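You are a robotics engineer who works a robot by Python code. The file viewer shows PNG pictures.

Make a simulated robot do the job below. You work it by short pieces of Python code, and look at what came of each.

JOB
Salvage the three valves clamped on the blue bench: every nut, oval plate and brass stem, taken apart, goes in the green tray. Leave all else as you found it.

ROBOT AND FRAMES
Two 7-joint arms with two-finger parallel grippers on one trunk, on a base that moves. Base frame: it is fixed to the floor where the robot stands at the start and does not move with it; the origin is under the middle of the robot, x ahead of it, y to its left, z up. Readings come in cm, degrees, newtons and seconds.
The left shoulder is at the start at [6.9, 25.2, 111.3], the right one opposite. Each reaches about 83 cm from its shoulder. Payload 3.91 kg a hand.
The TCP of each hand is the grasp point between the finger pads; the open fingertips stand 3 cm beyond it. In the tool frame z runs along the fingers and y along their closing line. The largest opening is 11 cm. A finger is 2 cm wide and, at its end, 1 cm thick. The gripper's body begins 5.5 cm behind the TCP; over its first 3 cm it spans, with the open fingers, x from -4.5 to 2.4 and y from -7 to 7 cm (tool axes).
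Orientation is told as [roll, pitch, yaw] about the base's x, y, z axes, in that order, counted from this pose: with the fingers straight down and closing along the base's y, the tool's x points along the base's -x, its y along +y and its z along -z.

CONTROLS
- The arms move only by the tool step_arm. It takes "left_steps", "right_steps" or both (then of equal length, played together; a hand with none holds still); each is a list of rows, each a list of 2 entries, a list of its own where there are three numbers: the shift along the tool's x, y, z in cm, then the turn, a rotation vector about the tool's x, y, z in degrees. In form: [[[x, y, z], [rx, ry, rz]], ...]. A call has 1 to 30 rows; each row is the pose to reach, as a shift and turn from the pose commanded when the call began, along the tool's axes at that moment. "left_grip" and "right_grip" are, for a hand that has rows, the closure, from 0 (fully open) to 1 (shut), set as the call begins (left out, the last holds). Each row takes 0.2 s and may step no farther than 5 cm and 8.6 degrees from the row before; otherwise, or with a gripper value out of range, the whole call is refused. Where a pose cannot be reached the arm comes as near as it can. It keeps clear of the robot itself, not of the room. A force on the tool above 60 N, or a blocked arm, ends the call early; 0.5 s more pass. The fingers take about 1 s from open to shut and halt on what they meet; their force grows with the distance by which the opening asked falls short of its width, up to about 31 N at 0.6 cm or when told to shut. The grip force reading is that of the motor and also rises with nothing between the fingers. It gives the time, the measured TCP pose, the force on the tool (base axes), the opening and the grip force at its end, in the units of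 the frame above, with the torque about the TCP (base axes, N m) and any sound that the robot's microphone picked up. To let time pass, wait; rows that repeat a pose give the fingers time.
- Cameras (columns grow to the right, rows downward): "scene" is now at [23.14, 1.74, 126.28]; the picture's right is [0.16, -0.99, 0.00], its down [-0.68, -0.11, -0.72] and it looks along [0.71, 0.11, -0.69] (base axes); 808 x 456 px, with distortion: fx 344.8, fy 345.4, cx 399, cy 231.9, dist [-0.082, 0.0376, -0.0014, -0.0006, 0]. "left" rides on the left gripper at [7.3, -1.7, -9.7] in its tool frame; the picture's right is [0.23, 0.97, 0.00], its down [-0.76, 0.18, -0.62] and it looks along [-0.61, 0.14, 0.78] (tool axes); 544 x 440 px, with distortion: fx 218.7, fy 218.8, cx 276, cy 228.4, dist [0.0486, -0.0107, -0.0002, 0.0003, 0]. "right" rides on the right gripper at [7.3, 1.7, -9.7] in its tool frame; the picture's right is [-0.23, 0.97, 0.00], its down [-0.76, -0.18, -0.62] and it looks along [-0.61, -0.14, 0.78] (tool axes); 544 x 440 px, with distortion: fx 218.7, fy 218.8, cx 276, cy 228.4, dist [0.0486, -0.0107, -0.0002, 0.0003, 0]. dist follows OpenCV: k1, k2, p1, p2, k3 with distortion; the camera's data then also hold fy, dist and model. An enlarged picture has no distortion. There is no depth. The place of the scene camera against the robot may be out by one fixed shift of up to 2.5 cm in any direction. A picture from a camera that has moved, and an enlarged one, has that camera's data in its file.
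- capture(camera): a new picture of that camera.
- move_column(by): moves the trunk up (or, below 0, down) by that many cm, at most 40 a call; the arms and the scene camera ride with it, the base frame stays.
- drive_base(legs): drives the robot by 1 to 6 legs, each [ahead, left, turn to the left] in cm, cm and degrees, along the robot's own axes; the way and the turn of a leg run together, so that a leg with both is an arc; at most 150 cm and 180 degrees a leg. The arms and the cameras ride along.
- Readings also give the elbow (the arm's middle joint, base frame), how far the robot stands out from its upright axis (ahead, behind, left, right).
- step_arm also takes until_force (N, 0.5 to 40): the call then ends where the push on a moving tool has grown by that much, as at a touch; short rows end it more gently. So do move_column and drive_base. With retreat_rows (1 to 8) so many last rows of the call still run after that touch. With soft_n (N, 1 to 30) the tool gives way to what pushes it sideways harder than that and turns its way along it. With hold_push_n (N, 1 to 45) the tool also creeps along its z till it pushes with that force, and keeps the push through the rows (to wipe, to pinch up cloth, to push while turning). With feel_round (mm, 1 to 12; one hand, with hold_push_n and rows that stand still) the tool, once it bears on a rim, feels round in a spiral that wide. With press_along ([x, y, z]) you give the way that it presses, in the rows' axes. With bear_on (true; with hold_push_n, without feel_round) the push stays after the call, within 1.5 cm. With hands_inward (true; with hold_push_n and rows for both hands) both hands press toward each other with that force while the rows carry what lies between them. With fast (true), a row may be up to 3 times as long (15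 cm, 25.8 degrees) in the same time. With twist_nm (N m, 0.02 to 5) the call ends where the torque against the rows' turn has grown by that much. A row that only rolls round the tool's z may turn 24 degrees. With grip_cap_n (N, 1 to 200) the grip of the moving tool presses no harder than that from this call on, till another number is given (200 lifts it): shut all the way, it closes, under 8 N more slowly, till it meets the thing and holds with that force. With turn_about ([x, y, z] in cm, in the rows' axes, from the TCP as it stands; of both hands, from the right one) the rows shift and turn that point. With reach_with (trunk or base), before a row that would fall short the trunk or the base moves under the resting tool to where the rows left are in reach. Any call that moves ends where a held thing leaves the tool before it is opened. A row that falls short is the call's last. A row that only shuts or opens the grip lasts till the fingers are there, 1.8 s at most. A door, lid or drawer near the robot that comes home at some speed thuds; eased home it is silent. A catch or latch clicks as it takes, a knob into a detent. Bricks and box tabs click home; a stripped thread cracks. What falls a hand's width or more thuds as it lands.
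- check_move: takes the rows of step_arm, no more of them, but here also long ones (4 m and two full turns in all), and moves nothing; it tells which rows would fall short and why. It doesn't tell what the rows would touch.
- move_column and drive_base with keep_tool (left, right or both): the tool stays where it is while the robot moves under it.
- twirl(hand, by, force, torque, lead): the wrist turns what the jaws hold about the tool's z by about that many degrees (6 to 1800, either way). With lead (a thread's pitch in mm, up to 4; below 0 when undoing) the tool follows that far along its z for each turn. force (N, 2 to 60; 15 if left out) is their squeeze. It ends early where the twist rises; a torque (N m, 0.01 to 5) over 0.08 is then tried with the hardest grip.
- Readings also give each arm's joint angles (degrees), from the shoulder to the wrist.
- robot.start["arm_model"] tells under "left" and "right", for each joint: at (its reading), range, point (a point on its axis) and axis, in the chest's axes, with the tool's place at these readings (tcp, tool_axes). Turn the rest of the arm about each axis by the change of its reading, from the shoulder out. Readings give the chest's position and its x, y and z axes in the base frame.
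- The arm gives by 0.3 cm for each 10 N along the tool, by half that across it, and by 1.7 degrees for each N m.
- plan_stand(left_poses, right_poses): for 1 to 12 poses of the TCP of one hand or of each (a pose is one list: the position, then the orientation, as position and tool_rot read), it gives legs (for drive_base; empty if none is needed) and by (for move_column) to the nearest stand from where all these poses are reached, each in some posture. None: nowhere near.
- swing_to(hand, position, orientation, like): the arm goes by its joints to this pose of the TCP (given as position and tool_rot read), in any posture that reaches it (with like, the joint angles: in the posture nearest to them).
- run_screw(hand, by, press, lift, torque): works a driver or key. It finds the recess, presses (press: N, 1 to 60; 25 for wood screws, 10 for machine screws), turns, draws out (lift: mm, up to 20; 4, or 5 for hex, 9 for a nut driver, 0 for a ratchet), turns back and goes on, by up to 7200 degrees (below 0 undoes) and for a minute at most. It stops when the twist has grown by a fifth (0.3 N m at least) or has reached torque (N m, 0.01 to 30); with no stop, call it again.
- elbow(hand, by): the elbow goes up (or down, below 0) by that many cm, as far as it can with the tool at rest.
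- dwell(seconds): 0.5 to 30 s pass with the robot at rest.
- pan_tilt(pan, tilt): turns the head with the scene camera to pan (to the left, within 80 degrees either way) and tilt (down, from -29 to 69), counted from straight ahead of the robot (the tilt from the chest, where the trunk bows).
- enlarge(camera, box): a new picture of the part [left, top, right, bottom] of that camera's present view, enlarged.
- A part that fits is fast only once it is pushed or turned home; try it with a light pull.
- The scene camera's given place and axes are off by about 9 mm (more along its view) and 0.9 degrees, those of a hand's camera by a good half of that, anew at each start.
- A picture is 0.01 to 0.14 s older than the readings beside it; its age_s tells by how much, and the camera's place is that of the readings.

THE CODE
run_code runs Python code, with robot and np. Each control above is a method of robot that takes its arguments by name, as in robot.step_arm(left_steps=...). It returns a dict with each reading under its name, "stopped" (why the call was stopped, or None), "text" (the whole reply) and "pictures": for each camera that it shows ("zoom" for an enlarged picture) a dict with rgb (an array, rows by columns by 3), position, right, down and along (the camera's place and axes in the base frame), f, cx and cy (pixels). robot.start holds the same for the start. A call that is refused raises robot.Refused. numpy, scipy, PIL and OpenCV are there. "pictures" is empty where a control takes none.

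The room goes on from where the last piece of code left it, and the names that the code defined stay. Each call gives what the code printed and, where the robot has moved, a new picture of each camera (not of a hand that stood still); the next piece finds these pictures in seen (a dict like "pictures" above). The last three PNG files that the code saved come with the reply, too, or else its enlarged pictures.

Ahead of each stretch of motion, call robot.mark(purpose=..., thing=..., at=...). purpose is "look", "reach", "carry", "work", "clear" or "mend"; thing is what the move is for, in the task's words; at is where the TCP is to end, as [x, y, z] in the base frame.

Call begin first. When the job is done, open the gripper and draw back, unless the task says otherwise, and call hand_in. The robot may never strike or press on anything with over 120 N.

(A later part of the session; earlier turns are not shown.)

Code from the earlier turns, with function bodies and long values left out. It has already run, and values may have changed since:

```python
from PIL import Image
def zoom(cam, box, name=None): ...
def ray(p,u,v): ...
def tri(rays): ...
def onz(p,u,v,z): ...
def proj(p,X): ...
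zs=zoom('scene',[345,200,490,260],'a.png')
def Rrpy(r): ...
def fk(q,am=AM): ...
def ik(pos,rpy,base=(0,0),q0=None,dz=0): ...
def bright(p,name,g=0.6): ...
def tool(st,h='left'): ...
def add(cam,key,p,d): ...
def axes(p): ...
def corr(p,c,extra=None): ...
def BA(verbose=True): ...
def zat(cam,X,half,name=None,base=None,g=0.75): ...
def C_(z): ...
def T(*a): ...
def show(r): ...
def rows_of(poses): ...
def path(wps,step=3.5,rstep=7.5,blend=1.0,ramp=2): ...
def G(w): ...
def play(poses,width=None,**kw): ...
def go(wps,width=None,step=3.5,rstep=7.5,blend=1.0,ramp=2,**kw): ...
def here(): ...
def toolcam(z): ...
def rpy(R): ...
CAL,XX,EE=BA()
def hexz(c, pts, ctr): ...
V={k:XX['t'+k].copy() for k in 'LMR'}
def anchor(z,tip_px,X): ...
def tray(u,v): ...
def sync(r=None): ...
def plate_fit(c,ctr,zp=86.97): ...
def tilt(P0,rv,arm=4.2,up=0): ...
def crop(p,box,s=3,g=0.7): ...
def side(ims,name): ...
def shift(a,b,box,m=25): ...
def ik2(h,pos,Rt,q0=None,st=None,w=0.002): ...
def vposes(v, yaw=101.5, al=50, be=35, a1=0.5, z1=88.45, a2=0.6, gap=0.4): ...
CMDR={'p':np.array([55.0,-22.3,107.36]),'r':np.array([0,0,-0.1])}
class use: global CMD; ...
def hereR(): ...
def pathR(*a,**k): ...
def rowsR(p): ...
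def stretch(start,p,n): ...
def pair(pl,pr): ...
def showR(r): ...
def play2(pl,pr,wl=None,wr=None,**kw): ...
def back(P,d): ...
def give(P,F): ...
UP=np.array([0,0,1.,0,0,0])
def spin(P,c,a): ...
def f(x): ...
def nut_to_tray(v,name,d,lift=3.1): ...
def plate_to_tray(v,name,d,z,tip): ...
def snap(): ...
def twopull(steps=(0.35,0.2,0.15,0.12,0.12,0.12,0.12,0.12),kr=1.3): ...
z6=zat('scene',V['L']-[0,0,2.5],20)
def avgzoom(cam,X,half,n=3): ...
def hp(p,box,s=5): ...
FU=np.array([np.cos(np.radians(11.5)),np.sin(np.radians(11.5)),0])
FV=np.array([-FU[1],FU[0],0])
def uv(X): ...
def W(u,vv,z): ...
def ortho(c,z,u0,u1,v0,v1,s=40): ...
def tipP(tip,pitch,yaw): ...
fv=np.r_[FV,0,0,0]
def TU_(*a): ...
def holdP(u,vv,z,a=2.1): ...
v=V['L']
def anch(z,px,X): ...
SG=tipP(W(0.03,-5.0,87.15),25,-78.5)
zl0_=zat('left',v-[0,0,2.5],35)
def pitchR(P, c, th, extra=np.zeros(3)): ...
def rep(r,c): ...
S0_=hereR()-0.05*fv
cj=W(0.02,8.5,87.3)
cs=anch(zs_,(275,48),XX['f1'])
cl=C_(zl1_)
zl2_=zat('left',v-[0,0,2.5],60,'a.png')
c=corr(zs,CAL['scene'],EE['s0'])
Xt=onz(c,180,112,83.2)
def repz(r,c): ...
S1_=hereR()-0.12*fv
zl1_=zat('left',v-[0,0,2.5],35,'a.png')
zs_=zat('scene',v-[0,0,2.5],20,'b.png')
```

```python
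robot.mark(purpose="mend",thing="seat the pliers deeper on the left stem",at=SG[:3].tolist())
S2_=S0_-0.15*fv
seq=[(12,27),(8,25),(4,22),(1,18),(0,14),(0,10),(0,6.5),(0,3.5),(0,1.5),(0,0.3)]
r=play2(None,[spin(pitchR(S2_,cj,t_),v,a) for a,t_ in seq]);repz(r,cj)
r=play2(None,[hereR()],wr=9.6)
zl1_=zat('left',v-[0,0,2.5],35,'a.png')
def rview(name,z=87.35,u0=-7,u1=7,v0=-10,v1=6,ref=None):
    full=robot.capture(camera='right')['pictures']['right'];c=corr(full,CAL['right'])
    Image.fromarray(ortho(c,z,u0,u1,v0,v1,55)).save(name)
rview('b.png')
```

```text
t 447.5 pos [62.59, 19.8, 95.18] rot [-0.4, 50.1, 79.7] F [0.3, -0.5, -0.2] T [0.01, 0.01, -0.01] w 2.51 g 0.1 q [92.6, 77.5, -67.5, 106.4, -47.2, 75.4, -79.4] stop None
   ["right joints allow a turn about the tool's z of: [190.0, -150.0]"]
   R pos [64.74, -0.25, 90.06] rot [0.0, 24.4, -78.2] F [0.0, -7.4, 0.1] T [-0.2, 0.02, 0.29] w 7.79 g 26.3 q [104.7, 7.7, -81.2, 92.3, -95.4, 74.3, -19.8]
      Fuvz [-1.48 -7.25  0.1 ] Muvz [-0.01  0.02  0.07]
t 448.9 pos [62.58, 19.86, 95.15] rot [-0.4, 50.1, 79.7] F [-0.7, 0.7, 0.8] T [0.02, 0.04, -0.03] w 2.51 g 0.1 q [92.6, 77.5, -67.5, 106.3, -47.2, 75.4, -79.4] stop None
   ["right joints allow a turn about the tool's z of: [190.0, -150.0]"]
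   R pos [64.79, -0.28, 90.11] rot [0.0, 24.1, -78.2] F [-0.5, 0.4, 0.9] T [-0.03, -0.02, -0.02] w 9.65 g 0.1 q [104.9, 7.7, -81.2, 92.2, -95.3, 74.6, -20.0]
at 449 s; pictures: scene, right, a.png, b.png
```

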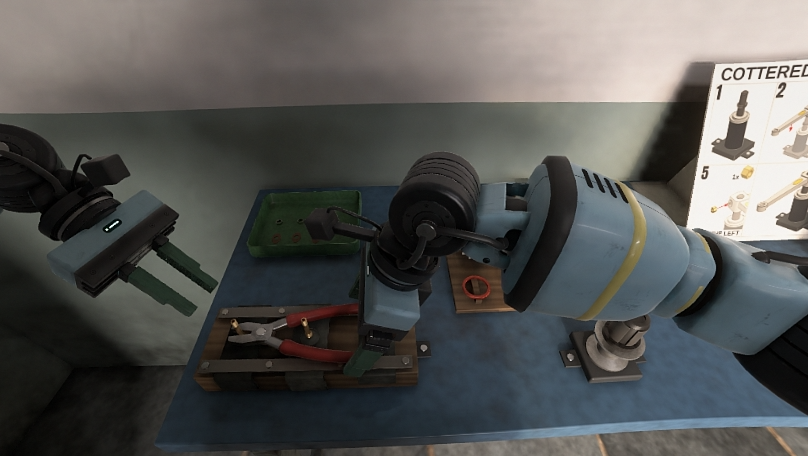

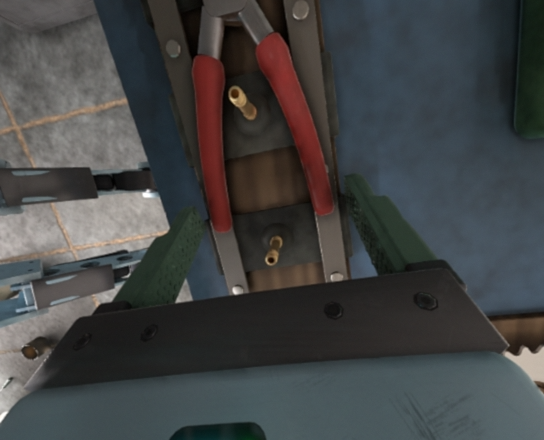

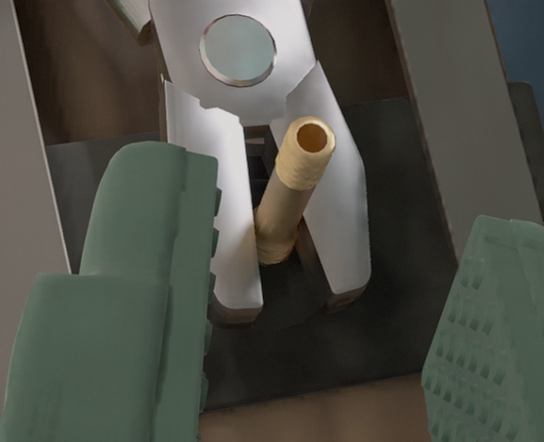

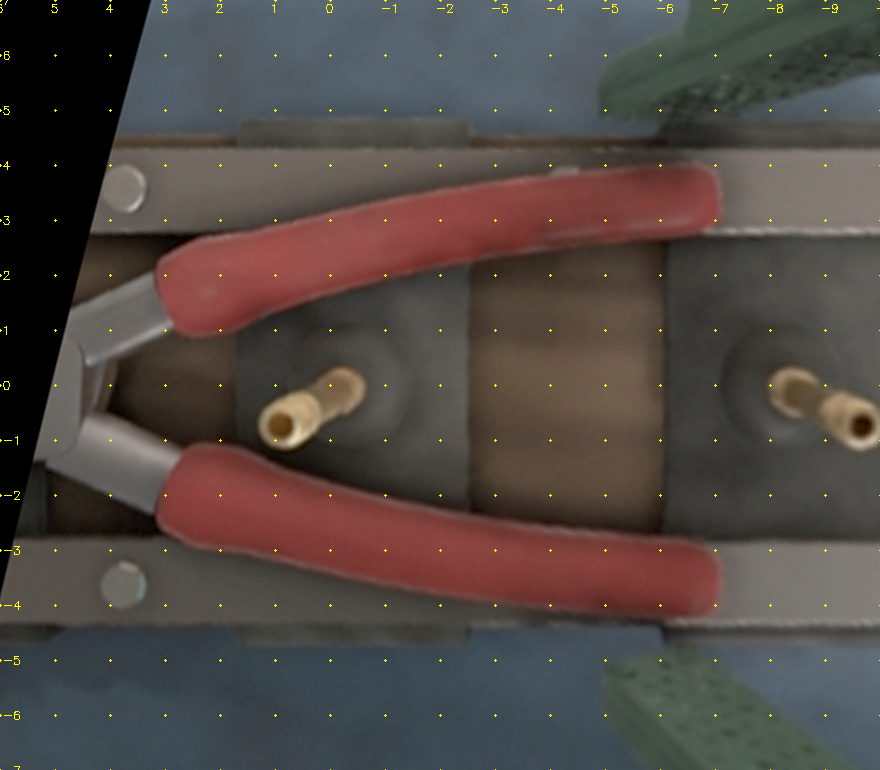

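```python
cl=anch(zl1_,(313,136),v);pv=uv(onz(cl,238,51,87.98));print('pivot',pv)
CMDR['p']=(CMDR['p']+np.array(r['right_position']))/2
SP=tipP(W(3.3,-5.0,87.2),25,-78.5+5)
r=play2(None,pathR([hereR()+2.2*UP],step=1.2,ramp=0))
r=play2(None,pathR([SP+2.2*UP],step=0.9,ramp=1),wr=2.8)
r=play2(None,pathR([SP],step=0.6,ramp=0),until_force=5)
if not r['stopped']:
    r=play2(None,[hereR()],wr=0)
    pw=W(pv[0],pv[1],87.4);dv=W(0.02,6.6,87.4)-pw
    seq=[spin(SP,pw,a)+np.r_[f*dv,0,0,0] for a,f in ((1.5,.15),(2.6,.4),(3.4,.7),(4,1))]
    r=play2(None,seq);repz(r,cj)
zl1_=zat('left',v-[0,0,2.5],35,'a.png');rview('b.png');zs_=zat('scene',v-[0,0,2.5],20,'c.png')
```

```text
pivot [ 0.1   5.99 87.98]
t 449.7 pos [62.54, 19.88, 95.06] rot [-0.4, 50.1, 79.7] F [0.3, 0.6, -0.1] T [-0.05, 0.0, 0.0] w 2.51 g 0.1 q [92.6, 77.5, -67.5, 106.3, -47.2, 75.4, -79.4] stop None
   ["right joints allow a turn about the tool's z of: [190.0, -150.0]"]
   R pos [64.84, 0.17, 92.17] rot [0.0, 24.8, -78.4] F [0.0, -1.0, 0.5] T [-0.02, -0.01, -0.03] w 9.65 g 0.1 q [106.4, 7.3, -79.6, 92.5, -93.9, 75.6, -18.9]
t 451.1 pos [62.54, 19.87, 95.07] rot [-0.4, 50.1, 79.7] F [-1.0, 0.2, 0.4] T [0.02, 0.01, -0.02] w 2.51 g 0.2 q [92.6, 77.5, -67.5, 106.3, -47.2, 75.4, -79.4] stop None
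   ["right joints allow a turn about the tool's z of: [200.0, -140.0]"]
   R pos [68.03, 0.96, 92.13] rot [-0.2, 25.2, -73.7] F [-0.5, -0.6, 0.2] T [-0.02, 0.01, -0.03] w 2.79 g 0.2 q [106.7, 3.7, -78.5, 81.4, -90.3, 77.0, -31.4]
t 452.4 pos [62.54, 19.88, 95.07] rot [-0.4, 50.1, 79.7] F [0.1, 0.7, -0.1] T [0.02, -0.03, 0.03] w 2.51 g 0.1 q [92.6, 77.5, -67.5, 106.3, -47.2, 75.4, -79.4] stop None
   ["right joints allow a turn about the tool's z of: [200.0, -140.0]"]
   R pos [68.01, 1.0, 89.94] rot [-0.1, 25.1, -73.7] F [-0.4, 1.2, -0.7] T [-0.01, 0.03, -0.01] w 2.79 g 0.1 q [104.8, 3.8, -79.8, 81.0, -91.8, 75.4, -32.2]
t 453.0 pos [62.54, 19.87, 95.06] rot [-0.4, 50.1, 79.7] F [-0.5, -0.4, 0.0] T [0.01, 0.01, 0.03] w 2.51 g 0.1 q [92.6, 77.5, -67.5, 106.3, -47.2, 75.4, -79.4] stop None
   ["right joints allow a turn about the tool's z of: [200.0, -140.0]"]
   R pos [68.01, 1.0, 89.92] rot [-0.1, 25.2, -73.7] F [0.3, -0.2, 0.0] T [0.03, -0.04, 0.09] w 1.29 g 31.6 q [104.8, 3.8, -79.8, 81.0, -91.8, 75.4, -32.4]
t 454.3 pos [62.55, 19.86, 95.07] rot [-0.4, 50.1, 79.7] F [0.4, 0.1, -0.3] T [0.04, -0.04, -0.02] w 2.51 g 0.1 q [92.6, 77.5, -67.5, 106.3, -47.2, 75.4, -79.4] stop None
   ["right joints allow a turn about the tool's z of: [210.0, -130.0]"]
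   R pos [68.55, 2.05, 89.81] rot [-0.3, 25.0, -69.5] F [0.2, -2.6, -0.4] T [0.0, -0.01, 0.14] w 1.26 g 30.4 q [105.2, 0.9, -79.5, 75.6, -89.8, 76.9, -38.9]
      Fuvz [-0.32 -2.59 -0.4 ] Muvz [ 0.12 -0.   -0.01]
at 454 s; pictures: scene, right, a.png, b.png, c.png
```

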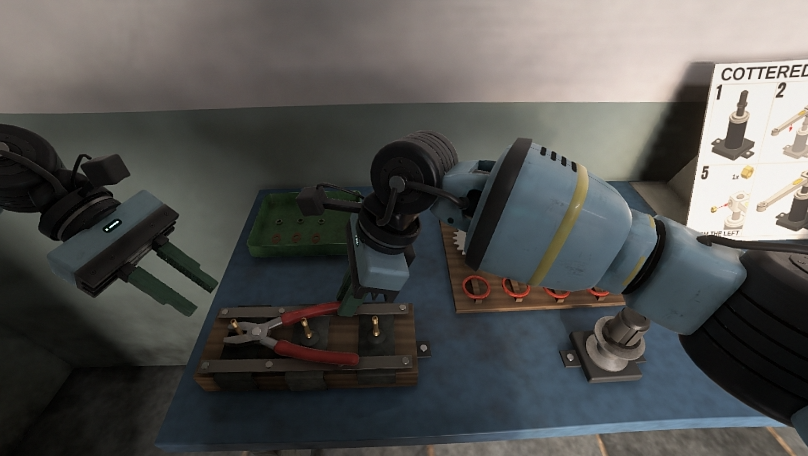

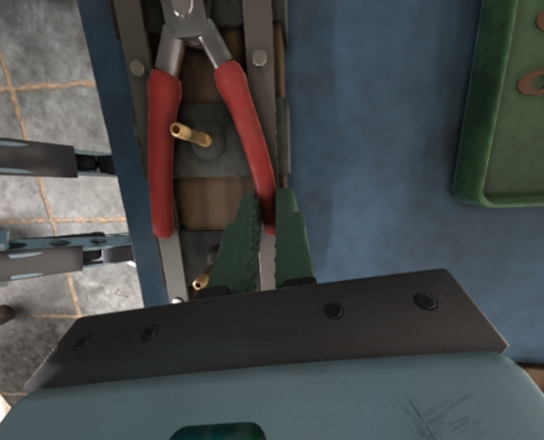

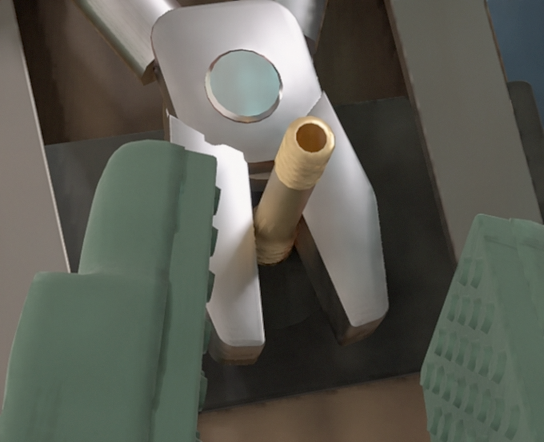

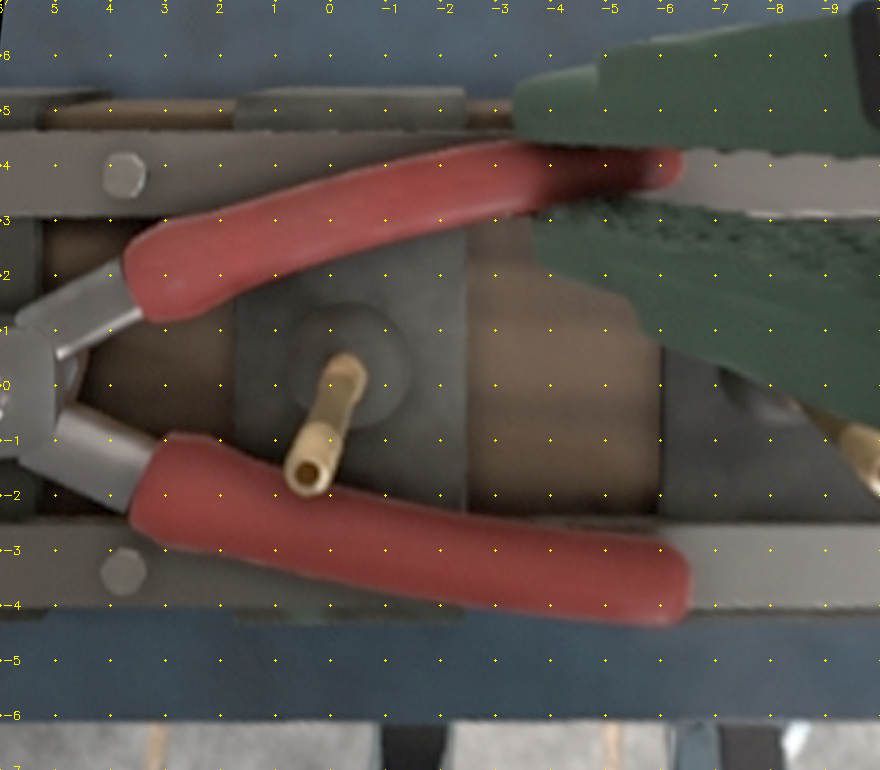

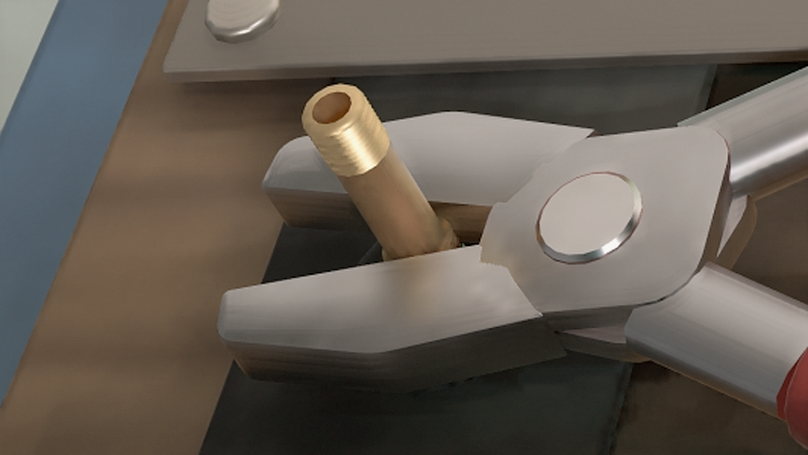

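```python
import inspect
print(here(), hereR())
from PIL import Image
for cam in ['scene','left','right']:
    r=robot.capture(camera=cam)
    Image.fromarray(r['pictures'][cam]['rgb']).save(f'/tmp/{cam}_now.png')
print(r['text'])
```

```text
[62.62 19.87 95.13  0.   50.   80.  ] [ 68.56   1.97  89.92   0.    25.   -69.5 ]
taken
at 454 s; pictures: scene_now.png, left_now.png, right_now.png
```

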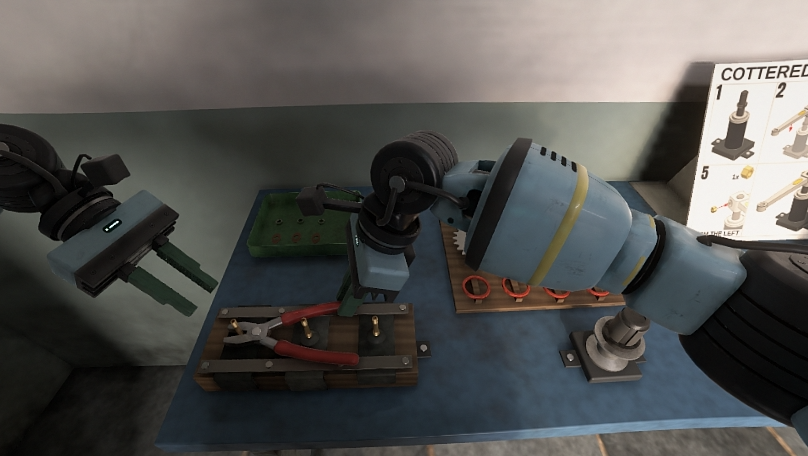

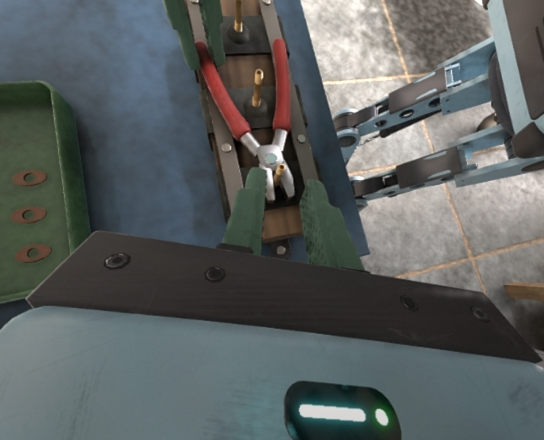

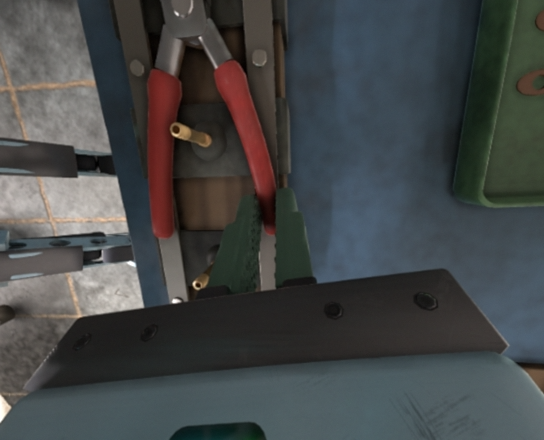

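```python
rview('/tmp/rv.png',v0=-10,v1=8)
zat('left',W(0,8.0,87.5),4,'/tmp/zl.png')
zat('scene',W(0,3.0,87.5),12,'/tmp/zs.png')
```

```text
at 454 s; pictures: rv.png, zl.png, zs.png
```

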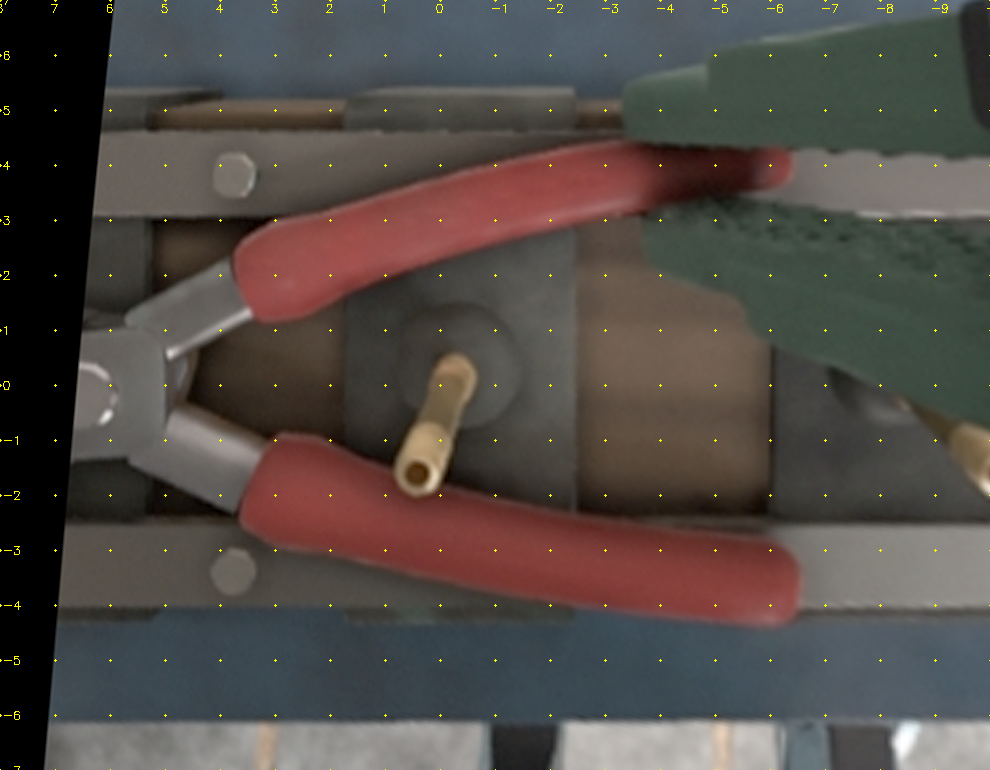

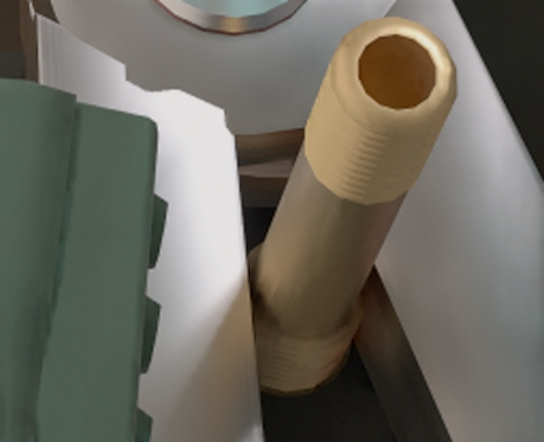

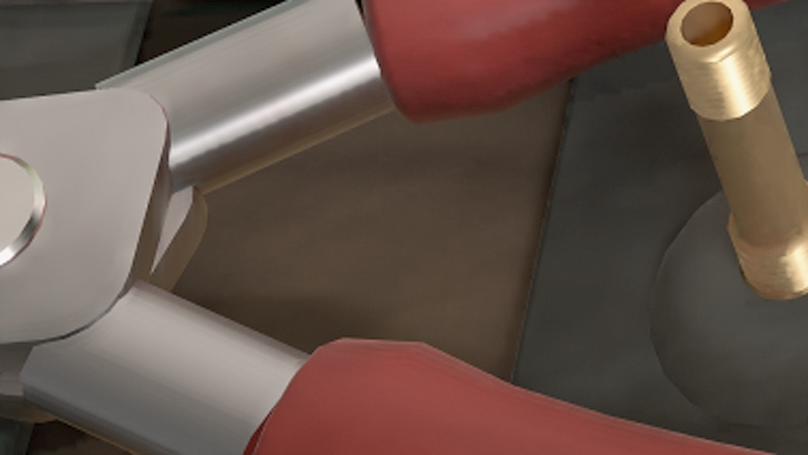

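```python
S=tipP(W(0.1,-4.6,87.38),40,-78.5)
robot.mark(purpose='reach',thing='pliers handles',at=list(S[:3]))
h=hereR()
r=play2(None,[h,h],wr=2.8)
r=play2(None,pathR([h+2.2*UP],step=2.0,ramp=1))
r=play2(None,pathR([S+2.0*UP],step=2.0,rstep=4,ramp=1),wr=11)
rview('/tmp/rv.png',v0=-10,v1=8)
```

```text
t 455.0 pos [62.54, 19.88, 95.06] rot [-0.4, 50.1, 79.7] F [0.5, 0.7, -0.2] T [0.01, -0.01, 0.0] w 2.51 g 0.1 q [92.6, 77.5, -67.5, 106.3, -47.2, 75.4, -79.4] stop None
   ["right joints allow a turn about the tool's z of: [210.0, -130.0]"]
   R pos [68.66, 2.03, 90.03] rot [-0.3, 25.0, -69.5] F [0.3, -0.7, -0.3] T [-0.02, -0.02, 0.0] w 2.77 g 0.0 q [105.2, 0.7, -79.4, 75.3, -89.8, 77.0, -39.1]
t 456.0 pos [62.54, 19.88, 95.06] rot [-0.4, 50.1, 79.7] F [0.0, -0.3, -0.3] T [-0.02, 0.02, -0.01] w 2.51 g 0.0 q [92.6, 77.5, -67.5, 106.3, -47.2, 75.4, -79.4] stop None
   ["right joints allow a turn about the tool's z of: [210.0, -130.0]"]
   R pos [68.59, 2.13, 92.04] rot [-0.3, 25.0, -69.5] F [0.1, 0.9, -0.1] T [0.0, 0.0, 0.0] w 2.77 g 0.1 q [107.0, 0.8, -78.2, 76.1, -88.6, 78.6, -38.0]
t 457.6 pos [62.54, 19.88, 95.06] rot [-0.4, 50.1, 79.7] F [-0.8, -0.1, -0.4] T [-0.03, 0.0, 0.0] w 2.51 g 0.0 q [92.6, 77.5, -67.5, 106.3, -47.2, 75.4, -79.4] stop None
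   ["right joints allow a turn about the tool's z of: [200.0, -140.0]"]
   R pos [64.73, 0.07, 91.66] rot [-0.2, 40.2, -78.3] F [-0.1, 0.3, 0.4] T [0.02, -0.01, 0.02] w 11.0 g 0.2 q [98.0, 13.0, -74.7, 96.0, -92.6, 65.0, -25.5]
at 458 s; pictures: scene, right, rv.png
```

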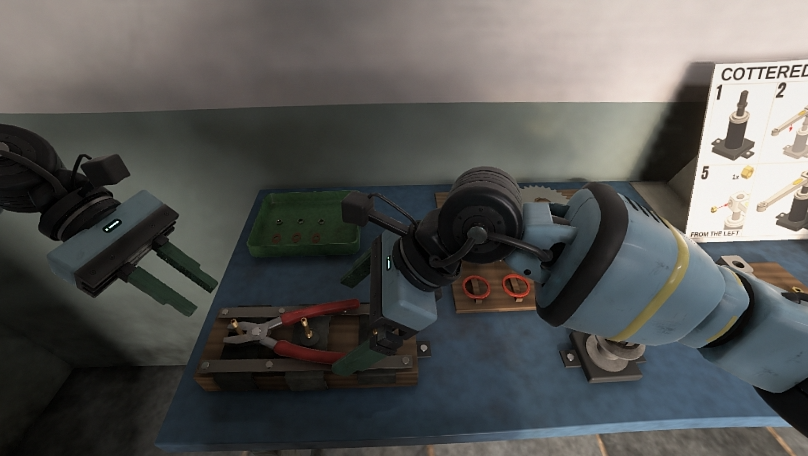

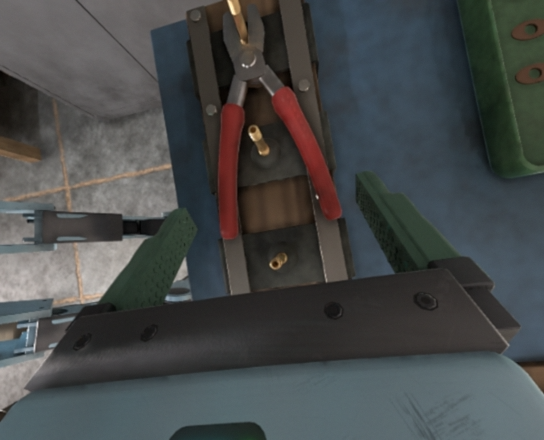

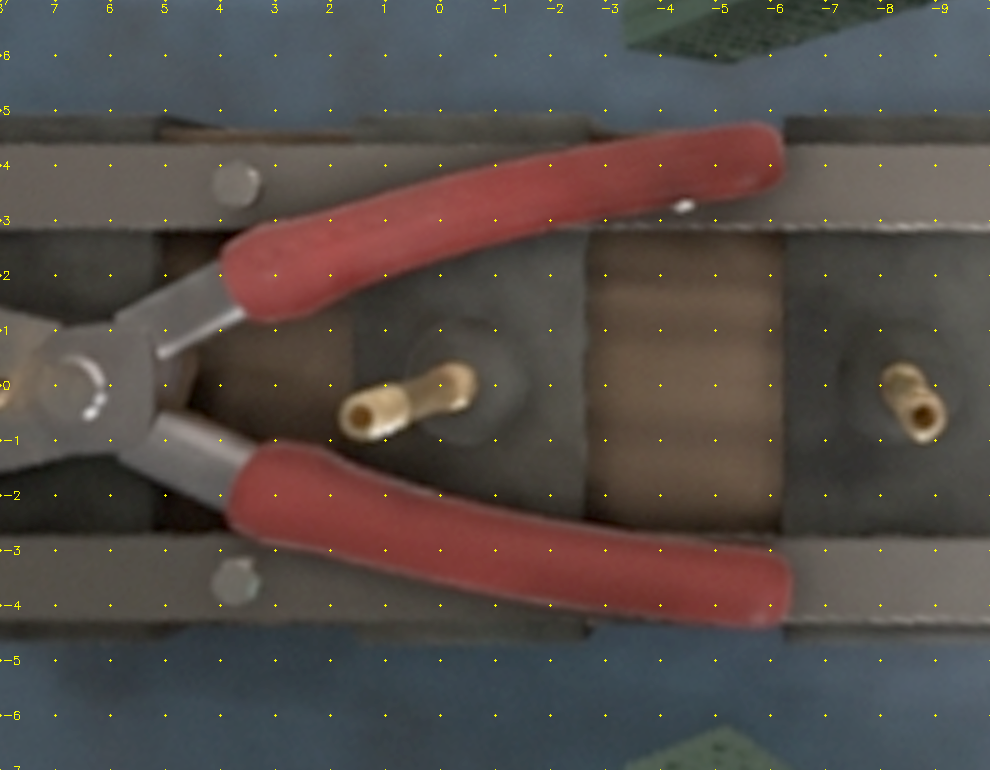

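```python
S=tipP(W(0.15,-4.5,87.38),40,-78.5)
r=play2(None,pathR([S],step=1.0,ramp=1),until_force=6)
robot.mark(purpose='work',thing='pliers on the left brass stem',at=list(S[:3]))
r=play2(None,[S,S,S,S],wr=0)
rep(r,cj)
rview('/tmp/rv.png',v0=-8,v1=11)
zat('left',W(0,8.0,87.5),25,'/tmp/zl.png')
zat('scene',W(0,7.0,87.5),30,'/tmp/zs.png')
print(robot.check_move(right_steps=rowsR([pitchR(S,cj,t) for t in range(4,45,4)]))['text'])
```

```text
t 458.9 pos [62.54, 19.87, 95.06] rot [-0.4, 50.1, 79.7] F [0.0, 0.5, 0.0] T [0.02, 0.0, 0.0] w 2.51 g 0.0 q [92.6, 77.5, -67.5, 106.3, -47.2, 75.4, -79.4] stop None
   ["right joints allow a turn about the tool's z of: [200.0, -140.0]"]
   R pos [64.84, 0.09, 89.62] rot [-0.1, 40.0, -78.3] F [-0.3, 0.4, 0.2] T [-0.01, 0.01, -0.02] w 11.0 g 0.0 q [96.3, 12.9, -75.8, 94.9, -93.8, 63.8, -26.9]
t 460.1 pos [62.55, 19.84, 95.07] rot [-0.4, 50.1, 79.7] F [0.3, -0.2, 1.2] T [0.02, -0.01, -0.01] w 2.51 g 0.0 q [92.6, 77.5, -67.5, 106.3, -47.2, 75.4, -79.4] stop None
   ["right joints allow a turn about the tool's z of: [200.0, -140.0]"]
   R pos [65.04, -0.03, 89.67] rot [-0.1, 40.0, -78.3] F [0.3, -3.6, -0.3] T [-0.02, -0.03, 0.06] w 8.23 g 29.2 q [96.4, 13.0, -75.8, 94.9, -93.7, 64.0, -27.0]
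      Fuvz [-0.42 -3.59 -0.3 ] M about jaws 0.1
right hand would fall short: row 11 (row 11: the arm would meet the robot's body; short by 1.0 cm and 4.0 degrees; no clear posture reaches the last pose from here; it does with the base 7.1 cm ahead and 7.1 to the left; it does with the tool turned by [15.0, 3.0, 0.0] degrees about the base axes; with reach_with the robot looks for a place from which the rows are in reach)
at 460 s; pictures: scene, right, rv.png, zl.png, zs.png
```

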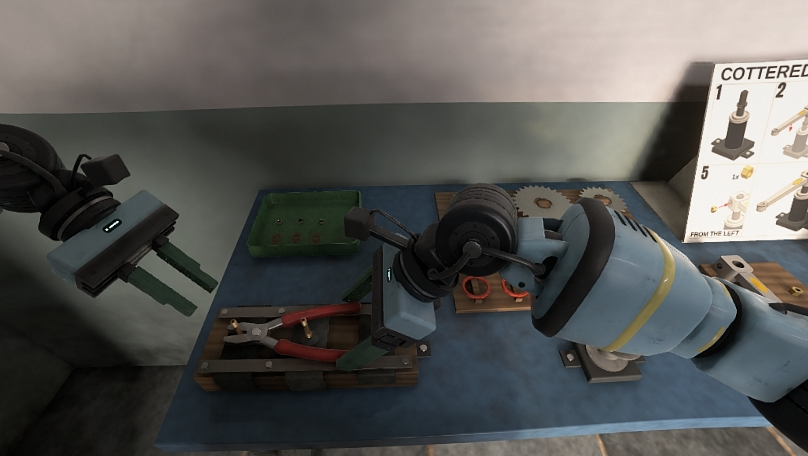

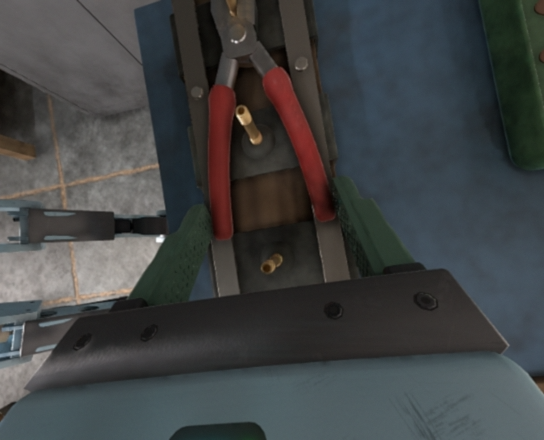

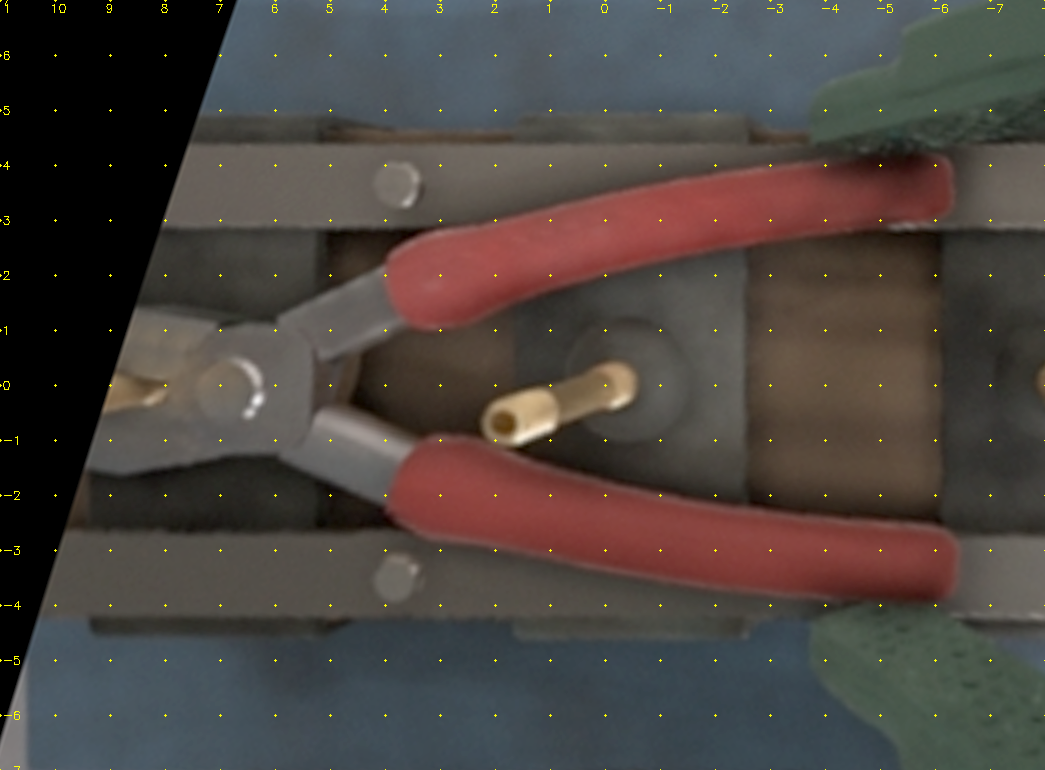

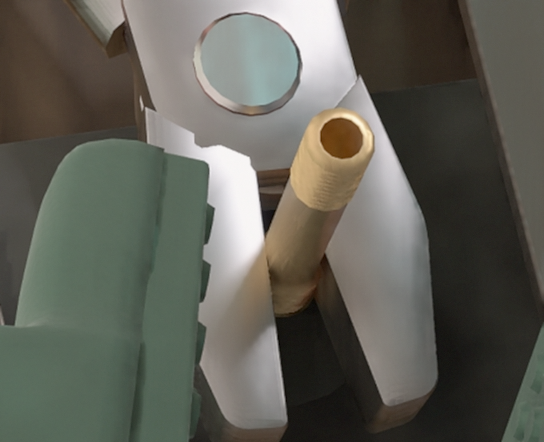

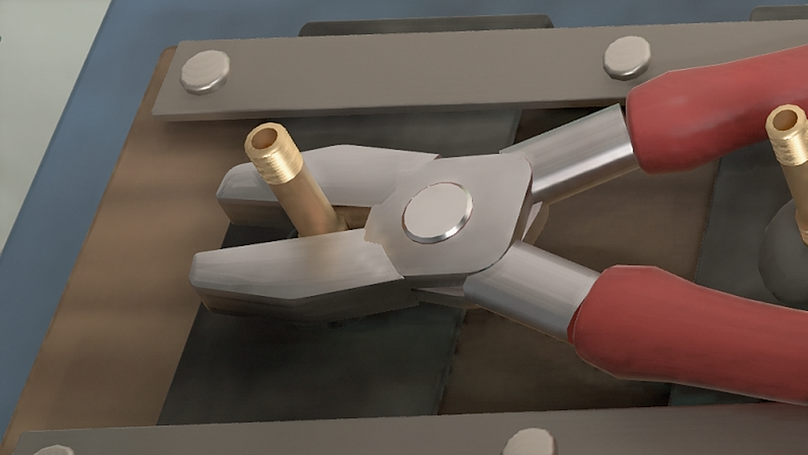

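```python
E=pitchR(S,cj,22)
robot.mark(purpose='work',thing='lever the left brass stem out with the pliers',at=list(pitchR(S,cj,34)[:3]))
r=play2(None,[pitchR(S,cj,t) for t in [1.5,4,7,10,13,16,18.5,20.5,22,22,22]]);rep(r,cj)
zat('left',W(0,8.5,87.5),28,'/tmp/zl.png')
zat('scene',W(0,8.0,87.5),25,'/tmp/zs.png')
```

```text
t 462.3 pos [62.57, 19.76, 95.15] rot [-0.4, 50.1, 79.7] F [-0.1, -0.8, 0.7] T [-0.04, 0.02, 0.01] w 2.51 g 0.1 q [92.6, 77.5, -67.5, 106.3, -47.2, 75.4, -79.4] stop None
   ["right joints allow a turn about the tool's z of: [190.0, -150.0]", 'heard: pop']
   R pos [64.5, 1.79, 95.21] rot [-0.2, 17.9, -78.4] F [1.3, -7.2, 1.6] T [-0.14, -0.02, -0.01] w 8.1 g 25.0 q [111.9, 0.6, -79.7, 87.0, -92.1, 82.8, -16.3]
      Fuvz [-0.16 -7.31  1.6 ] M about jaws 0.23
at 463 s; pictures: scene, right, zl.png, zs.png
```

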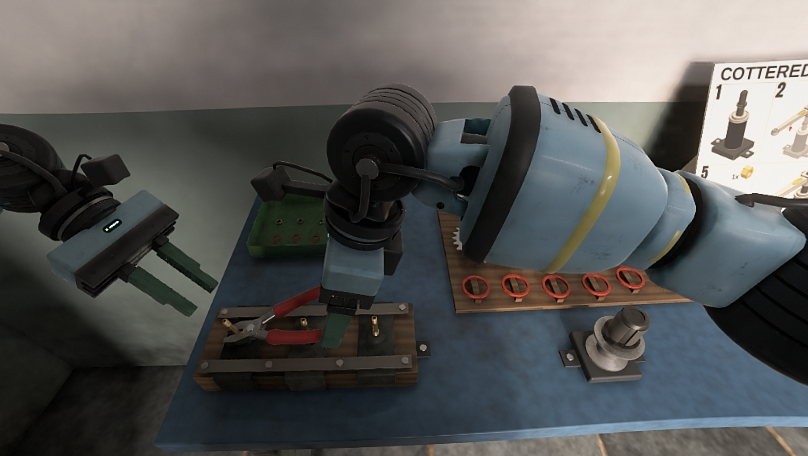

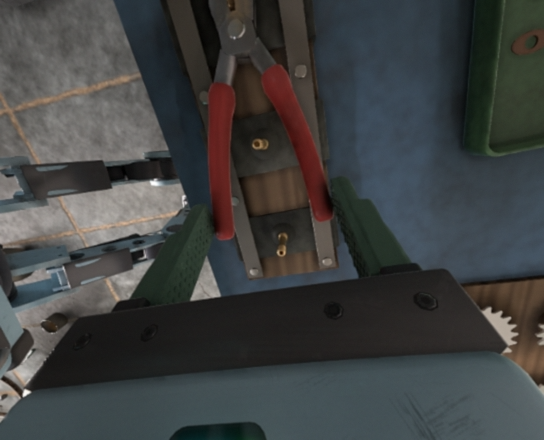

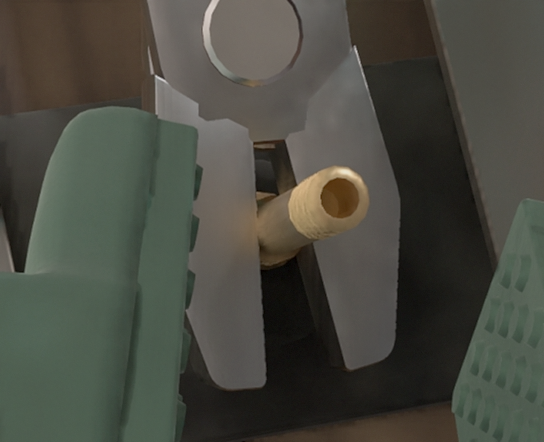

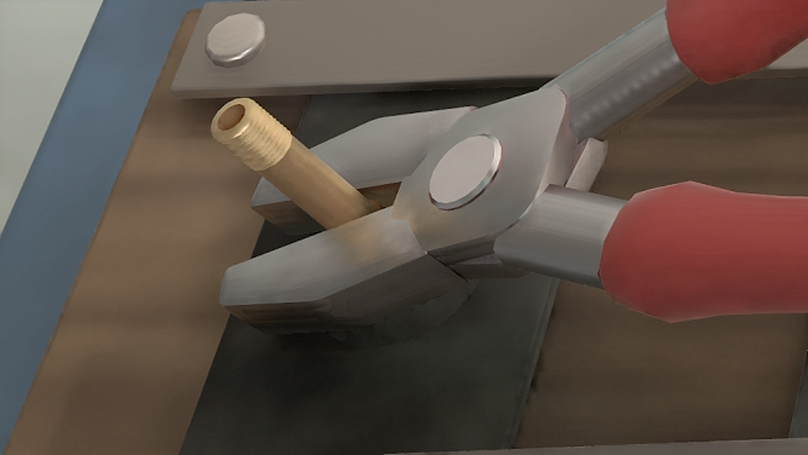

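```python
zl=zat('left',W(0,8.7,87.8),18,'/tmp/zl.png',g=0.5)
zs=zat('scene',W(0,8.8,88.0),16,'/tmp/zs.png',g=0.5)
zr=zat('right',W(0,8.5,87.8),25,'/tmp/zr.png',g=0.6)
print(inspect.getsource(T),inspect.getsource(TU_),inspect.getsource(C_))
r=robot.dwell(seconds=0.5) if False else None
```

```text
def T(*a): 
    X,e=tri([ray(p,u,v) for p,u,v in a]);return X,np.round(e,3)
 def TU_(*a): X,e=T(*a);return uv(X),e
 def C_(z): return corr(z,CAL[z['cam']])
at 463 s; pictures: zl.png, zs.png, zr.png
```

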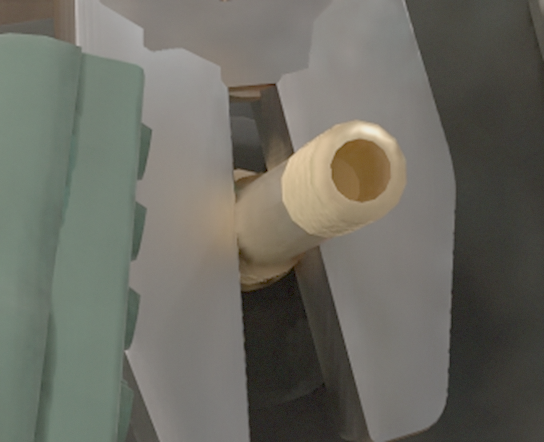

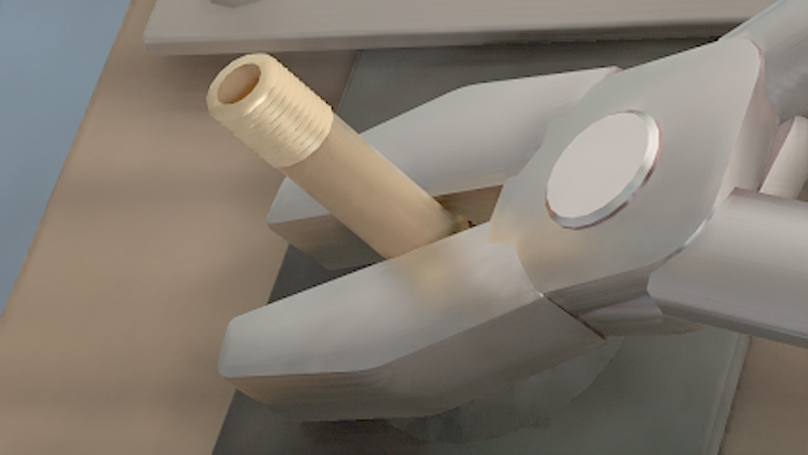

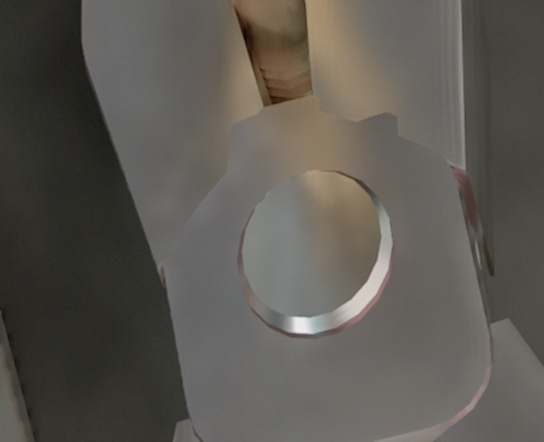

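```python
print(TU_((C_(zl),360,170),(C_(zs),238,82)))
h=hereR()
robot.mark(purpose='work',thing='draw the left brass stem out with the pliers',at=list((h+1.5*UP)[:3]))
d=np.r_[0.1*FV+np.array([0,0,1.]),0,0,0]
r=play2(None,[h+k*d for k in [0.2,0.5,0.9,1.3,1.5,1.5,1.5]],until_force=10);rep(r,cj)
zl=zat('left',W(0,8.7,88.3),28,'/tmp/zl.png',g=0.5)
zs=zat('scene',W(0,8.5,88.5),22,'/tmp/zs.png',g=0.5)
```

```text
(array([ 0.03,  9.44, 90.44]), array([0.03, 0.03]))
t 464.8 pos [62.47, 19.91, 95.03] rot [-0.4, 50.1, 79.7] F [0.6, 0.8, -0.4] T [0.0, 0.0, -0.02] w 2.51 g 0.0 q [92.6, 77.5, -67.5, 106.3, -47.2, 75.4, -79.4] stop None
   ["right joints allow a turn about the tool's z of: [200.0, -150.0]"]
   R pos [64.32, 2.28, 96.5] rot [-0.2, 18.2, -78.5] F [-0.9, 0.5, -2.3] T [-0.03, -0.01, 0.0] w 7.93 g 25.6 q [113.0, 0.0, -78.6, 86.5, -91.1, 83.4, -16.1]
      Fuvz [-0.78  0.67 -2.3 ] M about jaws 0.2
at 465 s; pictures: scene, right, zl.png, zs.png
```

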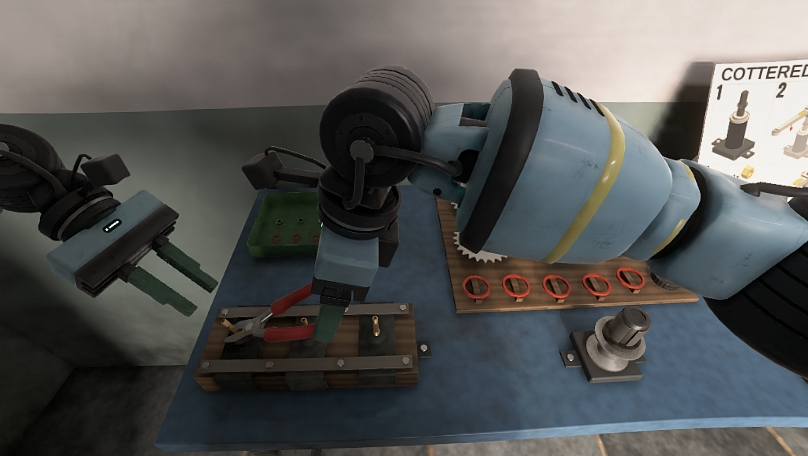

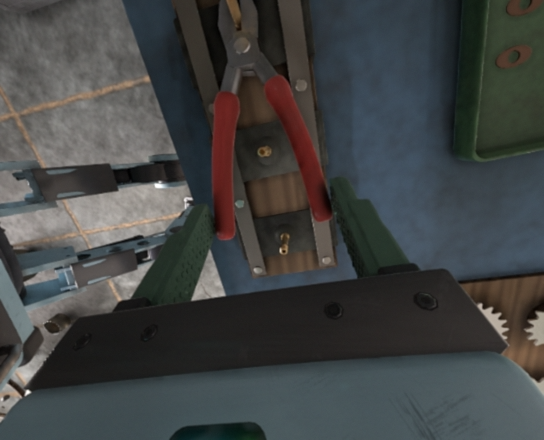

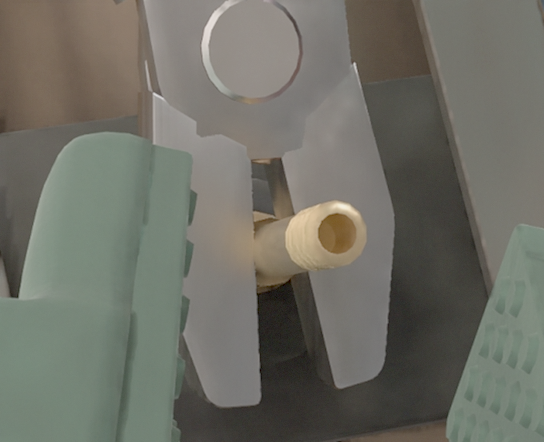

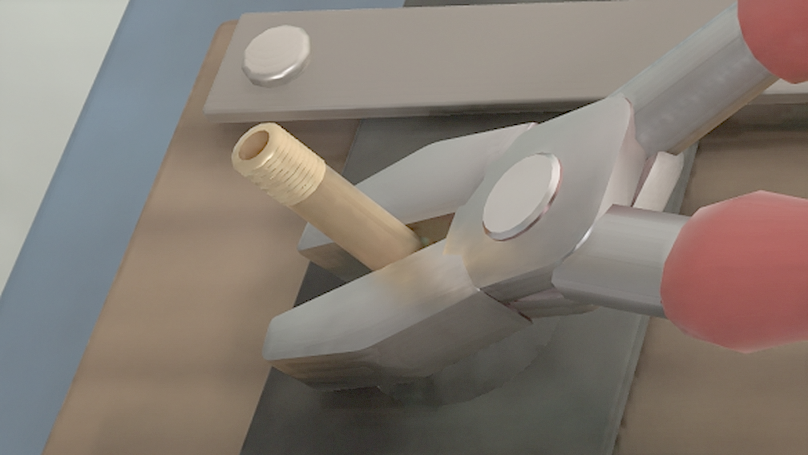

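```python
print(TU_((C_(zl),337,232),(C_(zs),255,146)))
ct=Rrpy(S[3:]).T@(W(0.15,-5.6,87.3)-S[:3]);print(ct)
def conP(X,pitch,yaw=-78.5): return np.r_[X-Rrpy([0,pitch,yaw])@ct,0,pitch,yaw]
h=hereR();X0=h[:3]+Rrpy(h[3:])@ct;print(uv(X0))
rad=np.linalg.norm(X0-cj);a0=np.degrees(np.arcsin((X0[2]-cj[2])/rad));print(rad,a0)
def arcP(a,pitch,rad,c=cj,u=0.13): return conP(c+u*FU-rad*np.cos(np.radians(a))*FV+np.array([0,0,rad*np.sin(np.radians(a))]),pitch)
ks=[0.08,0.22,0.4,0.58,0.76,0.9,0.97,1.0]
ps=[arcP(a0+(0.7-a0)*k,18+12*k,rad+(14.1-rad)*k) for k in ks]
print(np.round(ps[-1],2),uv(ps[-1][:3]+Rrpy(ps[-1][3:])@[-1,0,3]))
robot.mark(purpose='carry',thing='pliers with the loose left stem, down on the block',at=list(ps[-1][:3]))
r=play2(None,ps);rep(r,cj)
zl=zat('left',W(0,8.5,88.3),28,'/tmp/zl.png',g=0.5)
zs=zat('scene',W(0,8.3,88.3),22,'/tmp/zs.png',g=0.5)
```

```text
(array([-0.04,  9.72, 90.41]), array([0.04, 0.04]))
[-0.89  0.    2.35]
[ 0.15 -4.42 94.08]
14.59531675561293 27.688632720927078
[ 64.74   0.56  89.96   0.    30.   -78.5 ] [ 0.15 -5.37 86.86]
t 466.7 pos [62.52, 19.89, 95.13] rot [-0.4, 50.1, 79.7] F [-0.6, 0.3, -0.6] T [-0.01, 0.0, -0.04] w 2.51 g 0.1 q [92.6, 77.5, -67.5, 106.3, -47.2, 75.4, -79.4] stop None
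   ["right joints allow a turn about the tool's z of: [210.0, -150.0]"]
   R pos [64.94, 0.1, 89.93] rot [0.0, 29.7, -78.2] F [1.0, -11.4, -0.6] T [-0.24, -0.01, 0.17] w 7.84 g 28.1 q [101.8, 9.0, -79.0, 92.7, -95.5, 71.2, -22.0]
      Fuvz [ -1.29 -11.37  -0.6 ] M about jaws 0.15
at 467 s; pictures: scene, right, zl.png, zs.png
```

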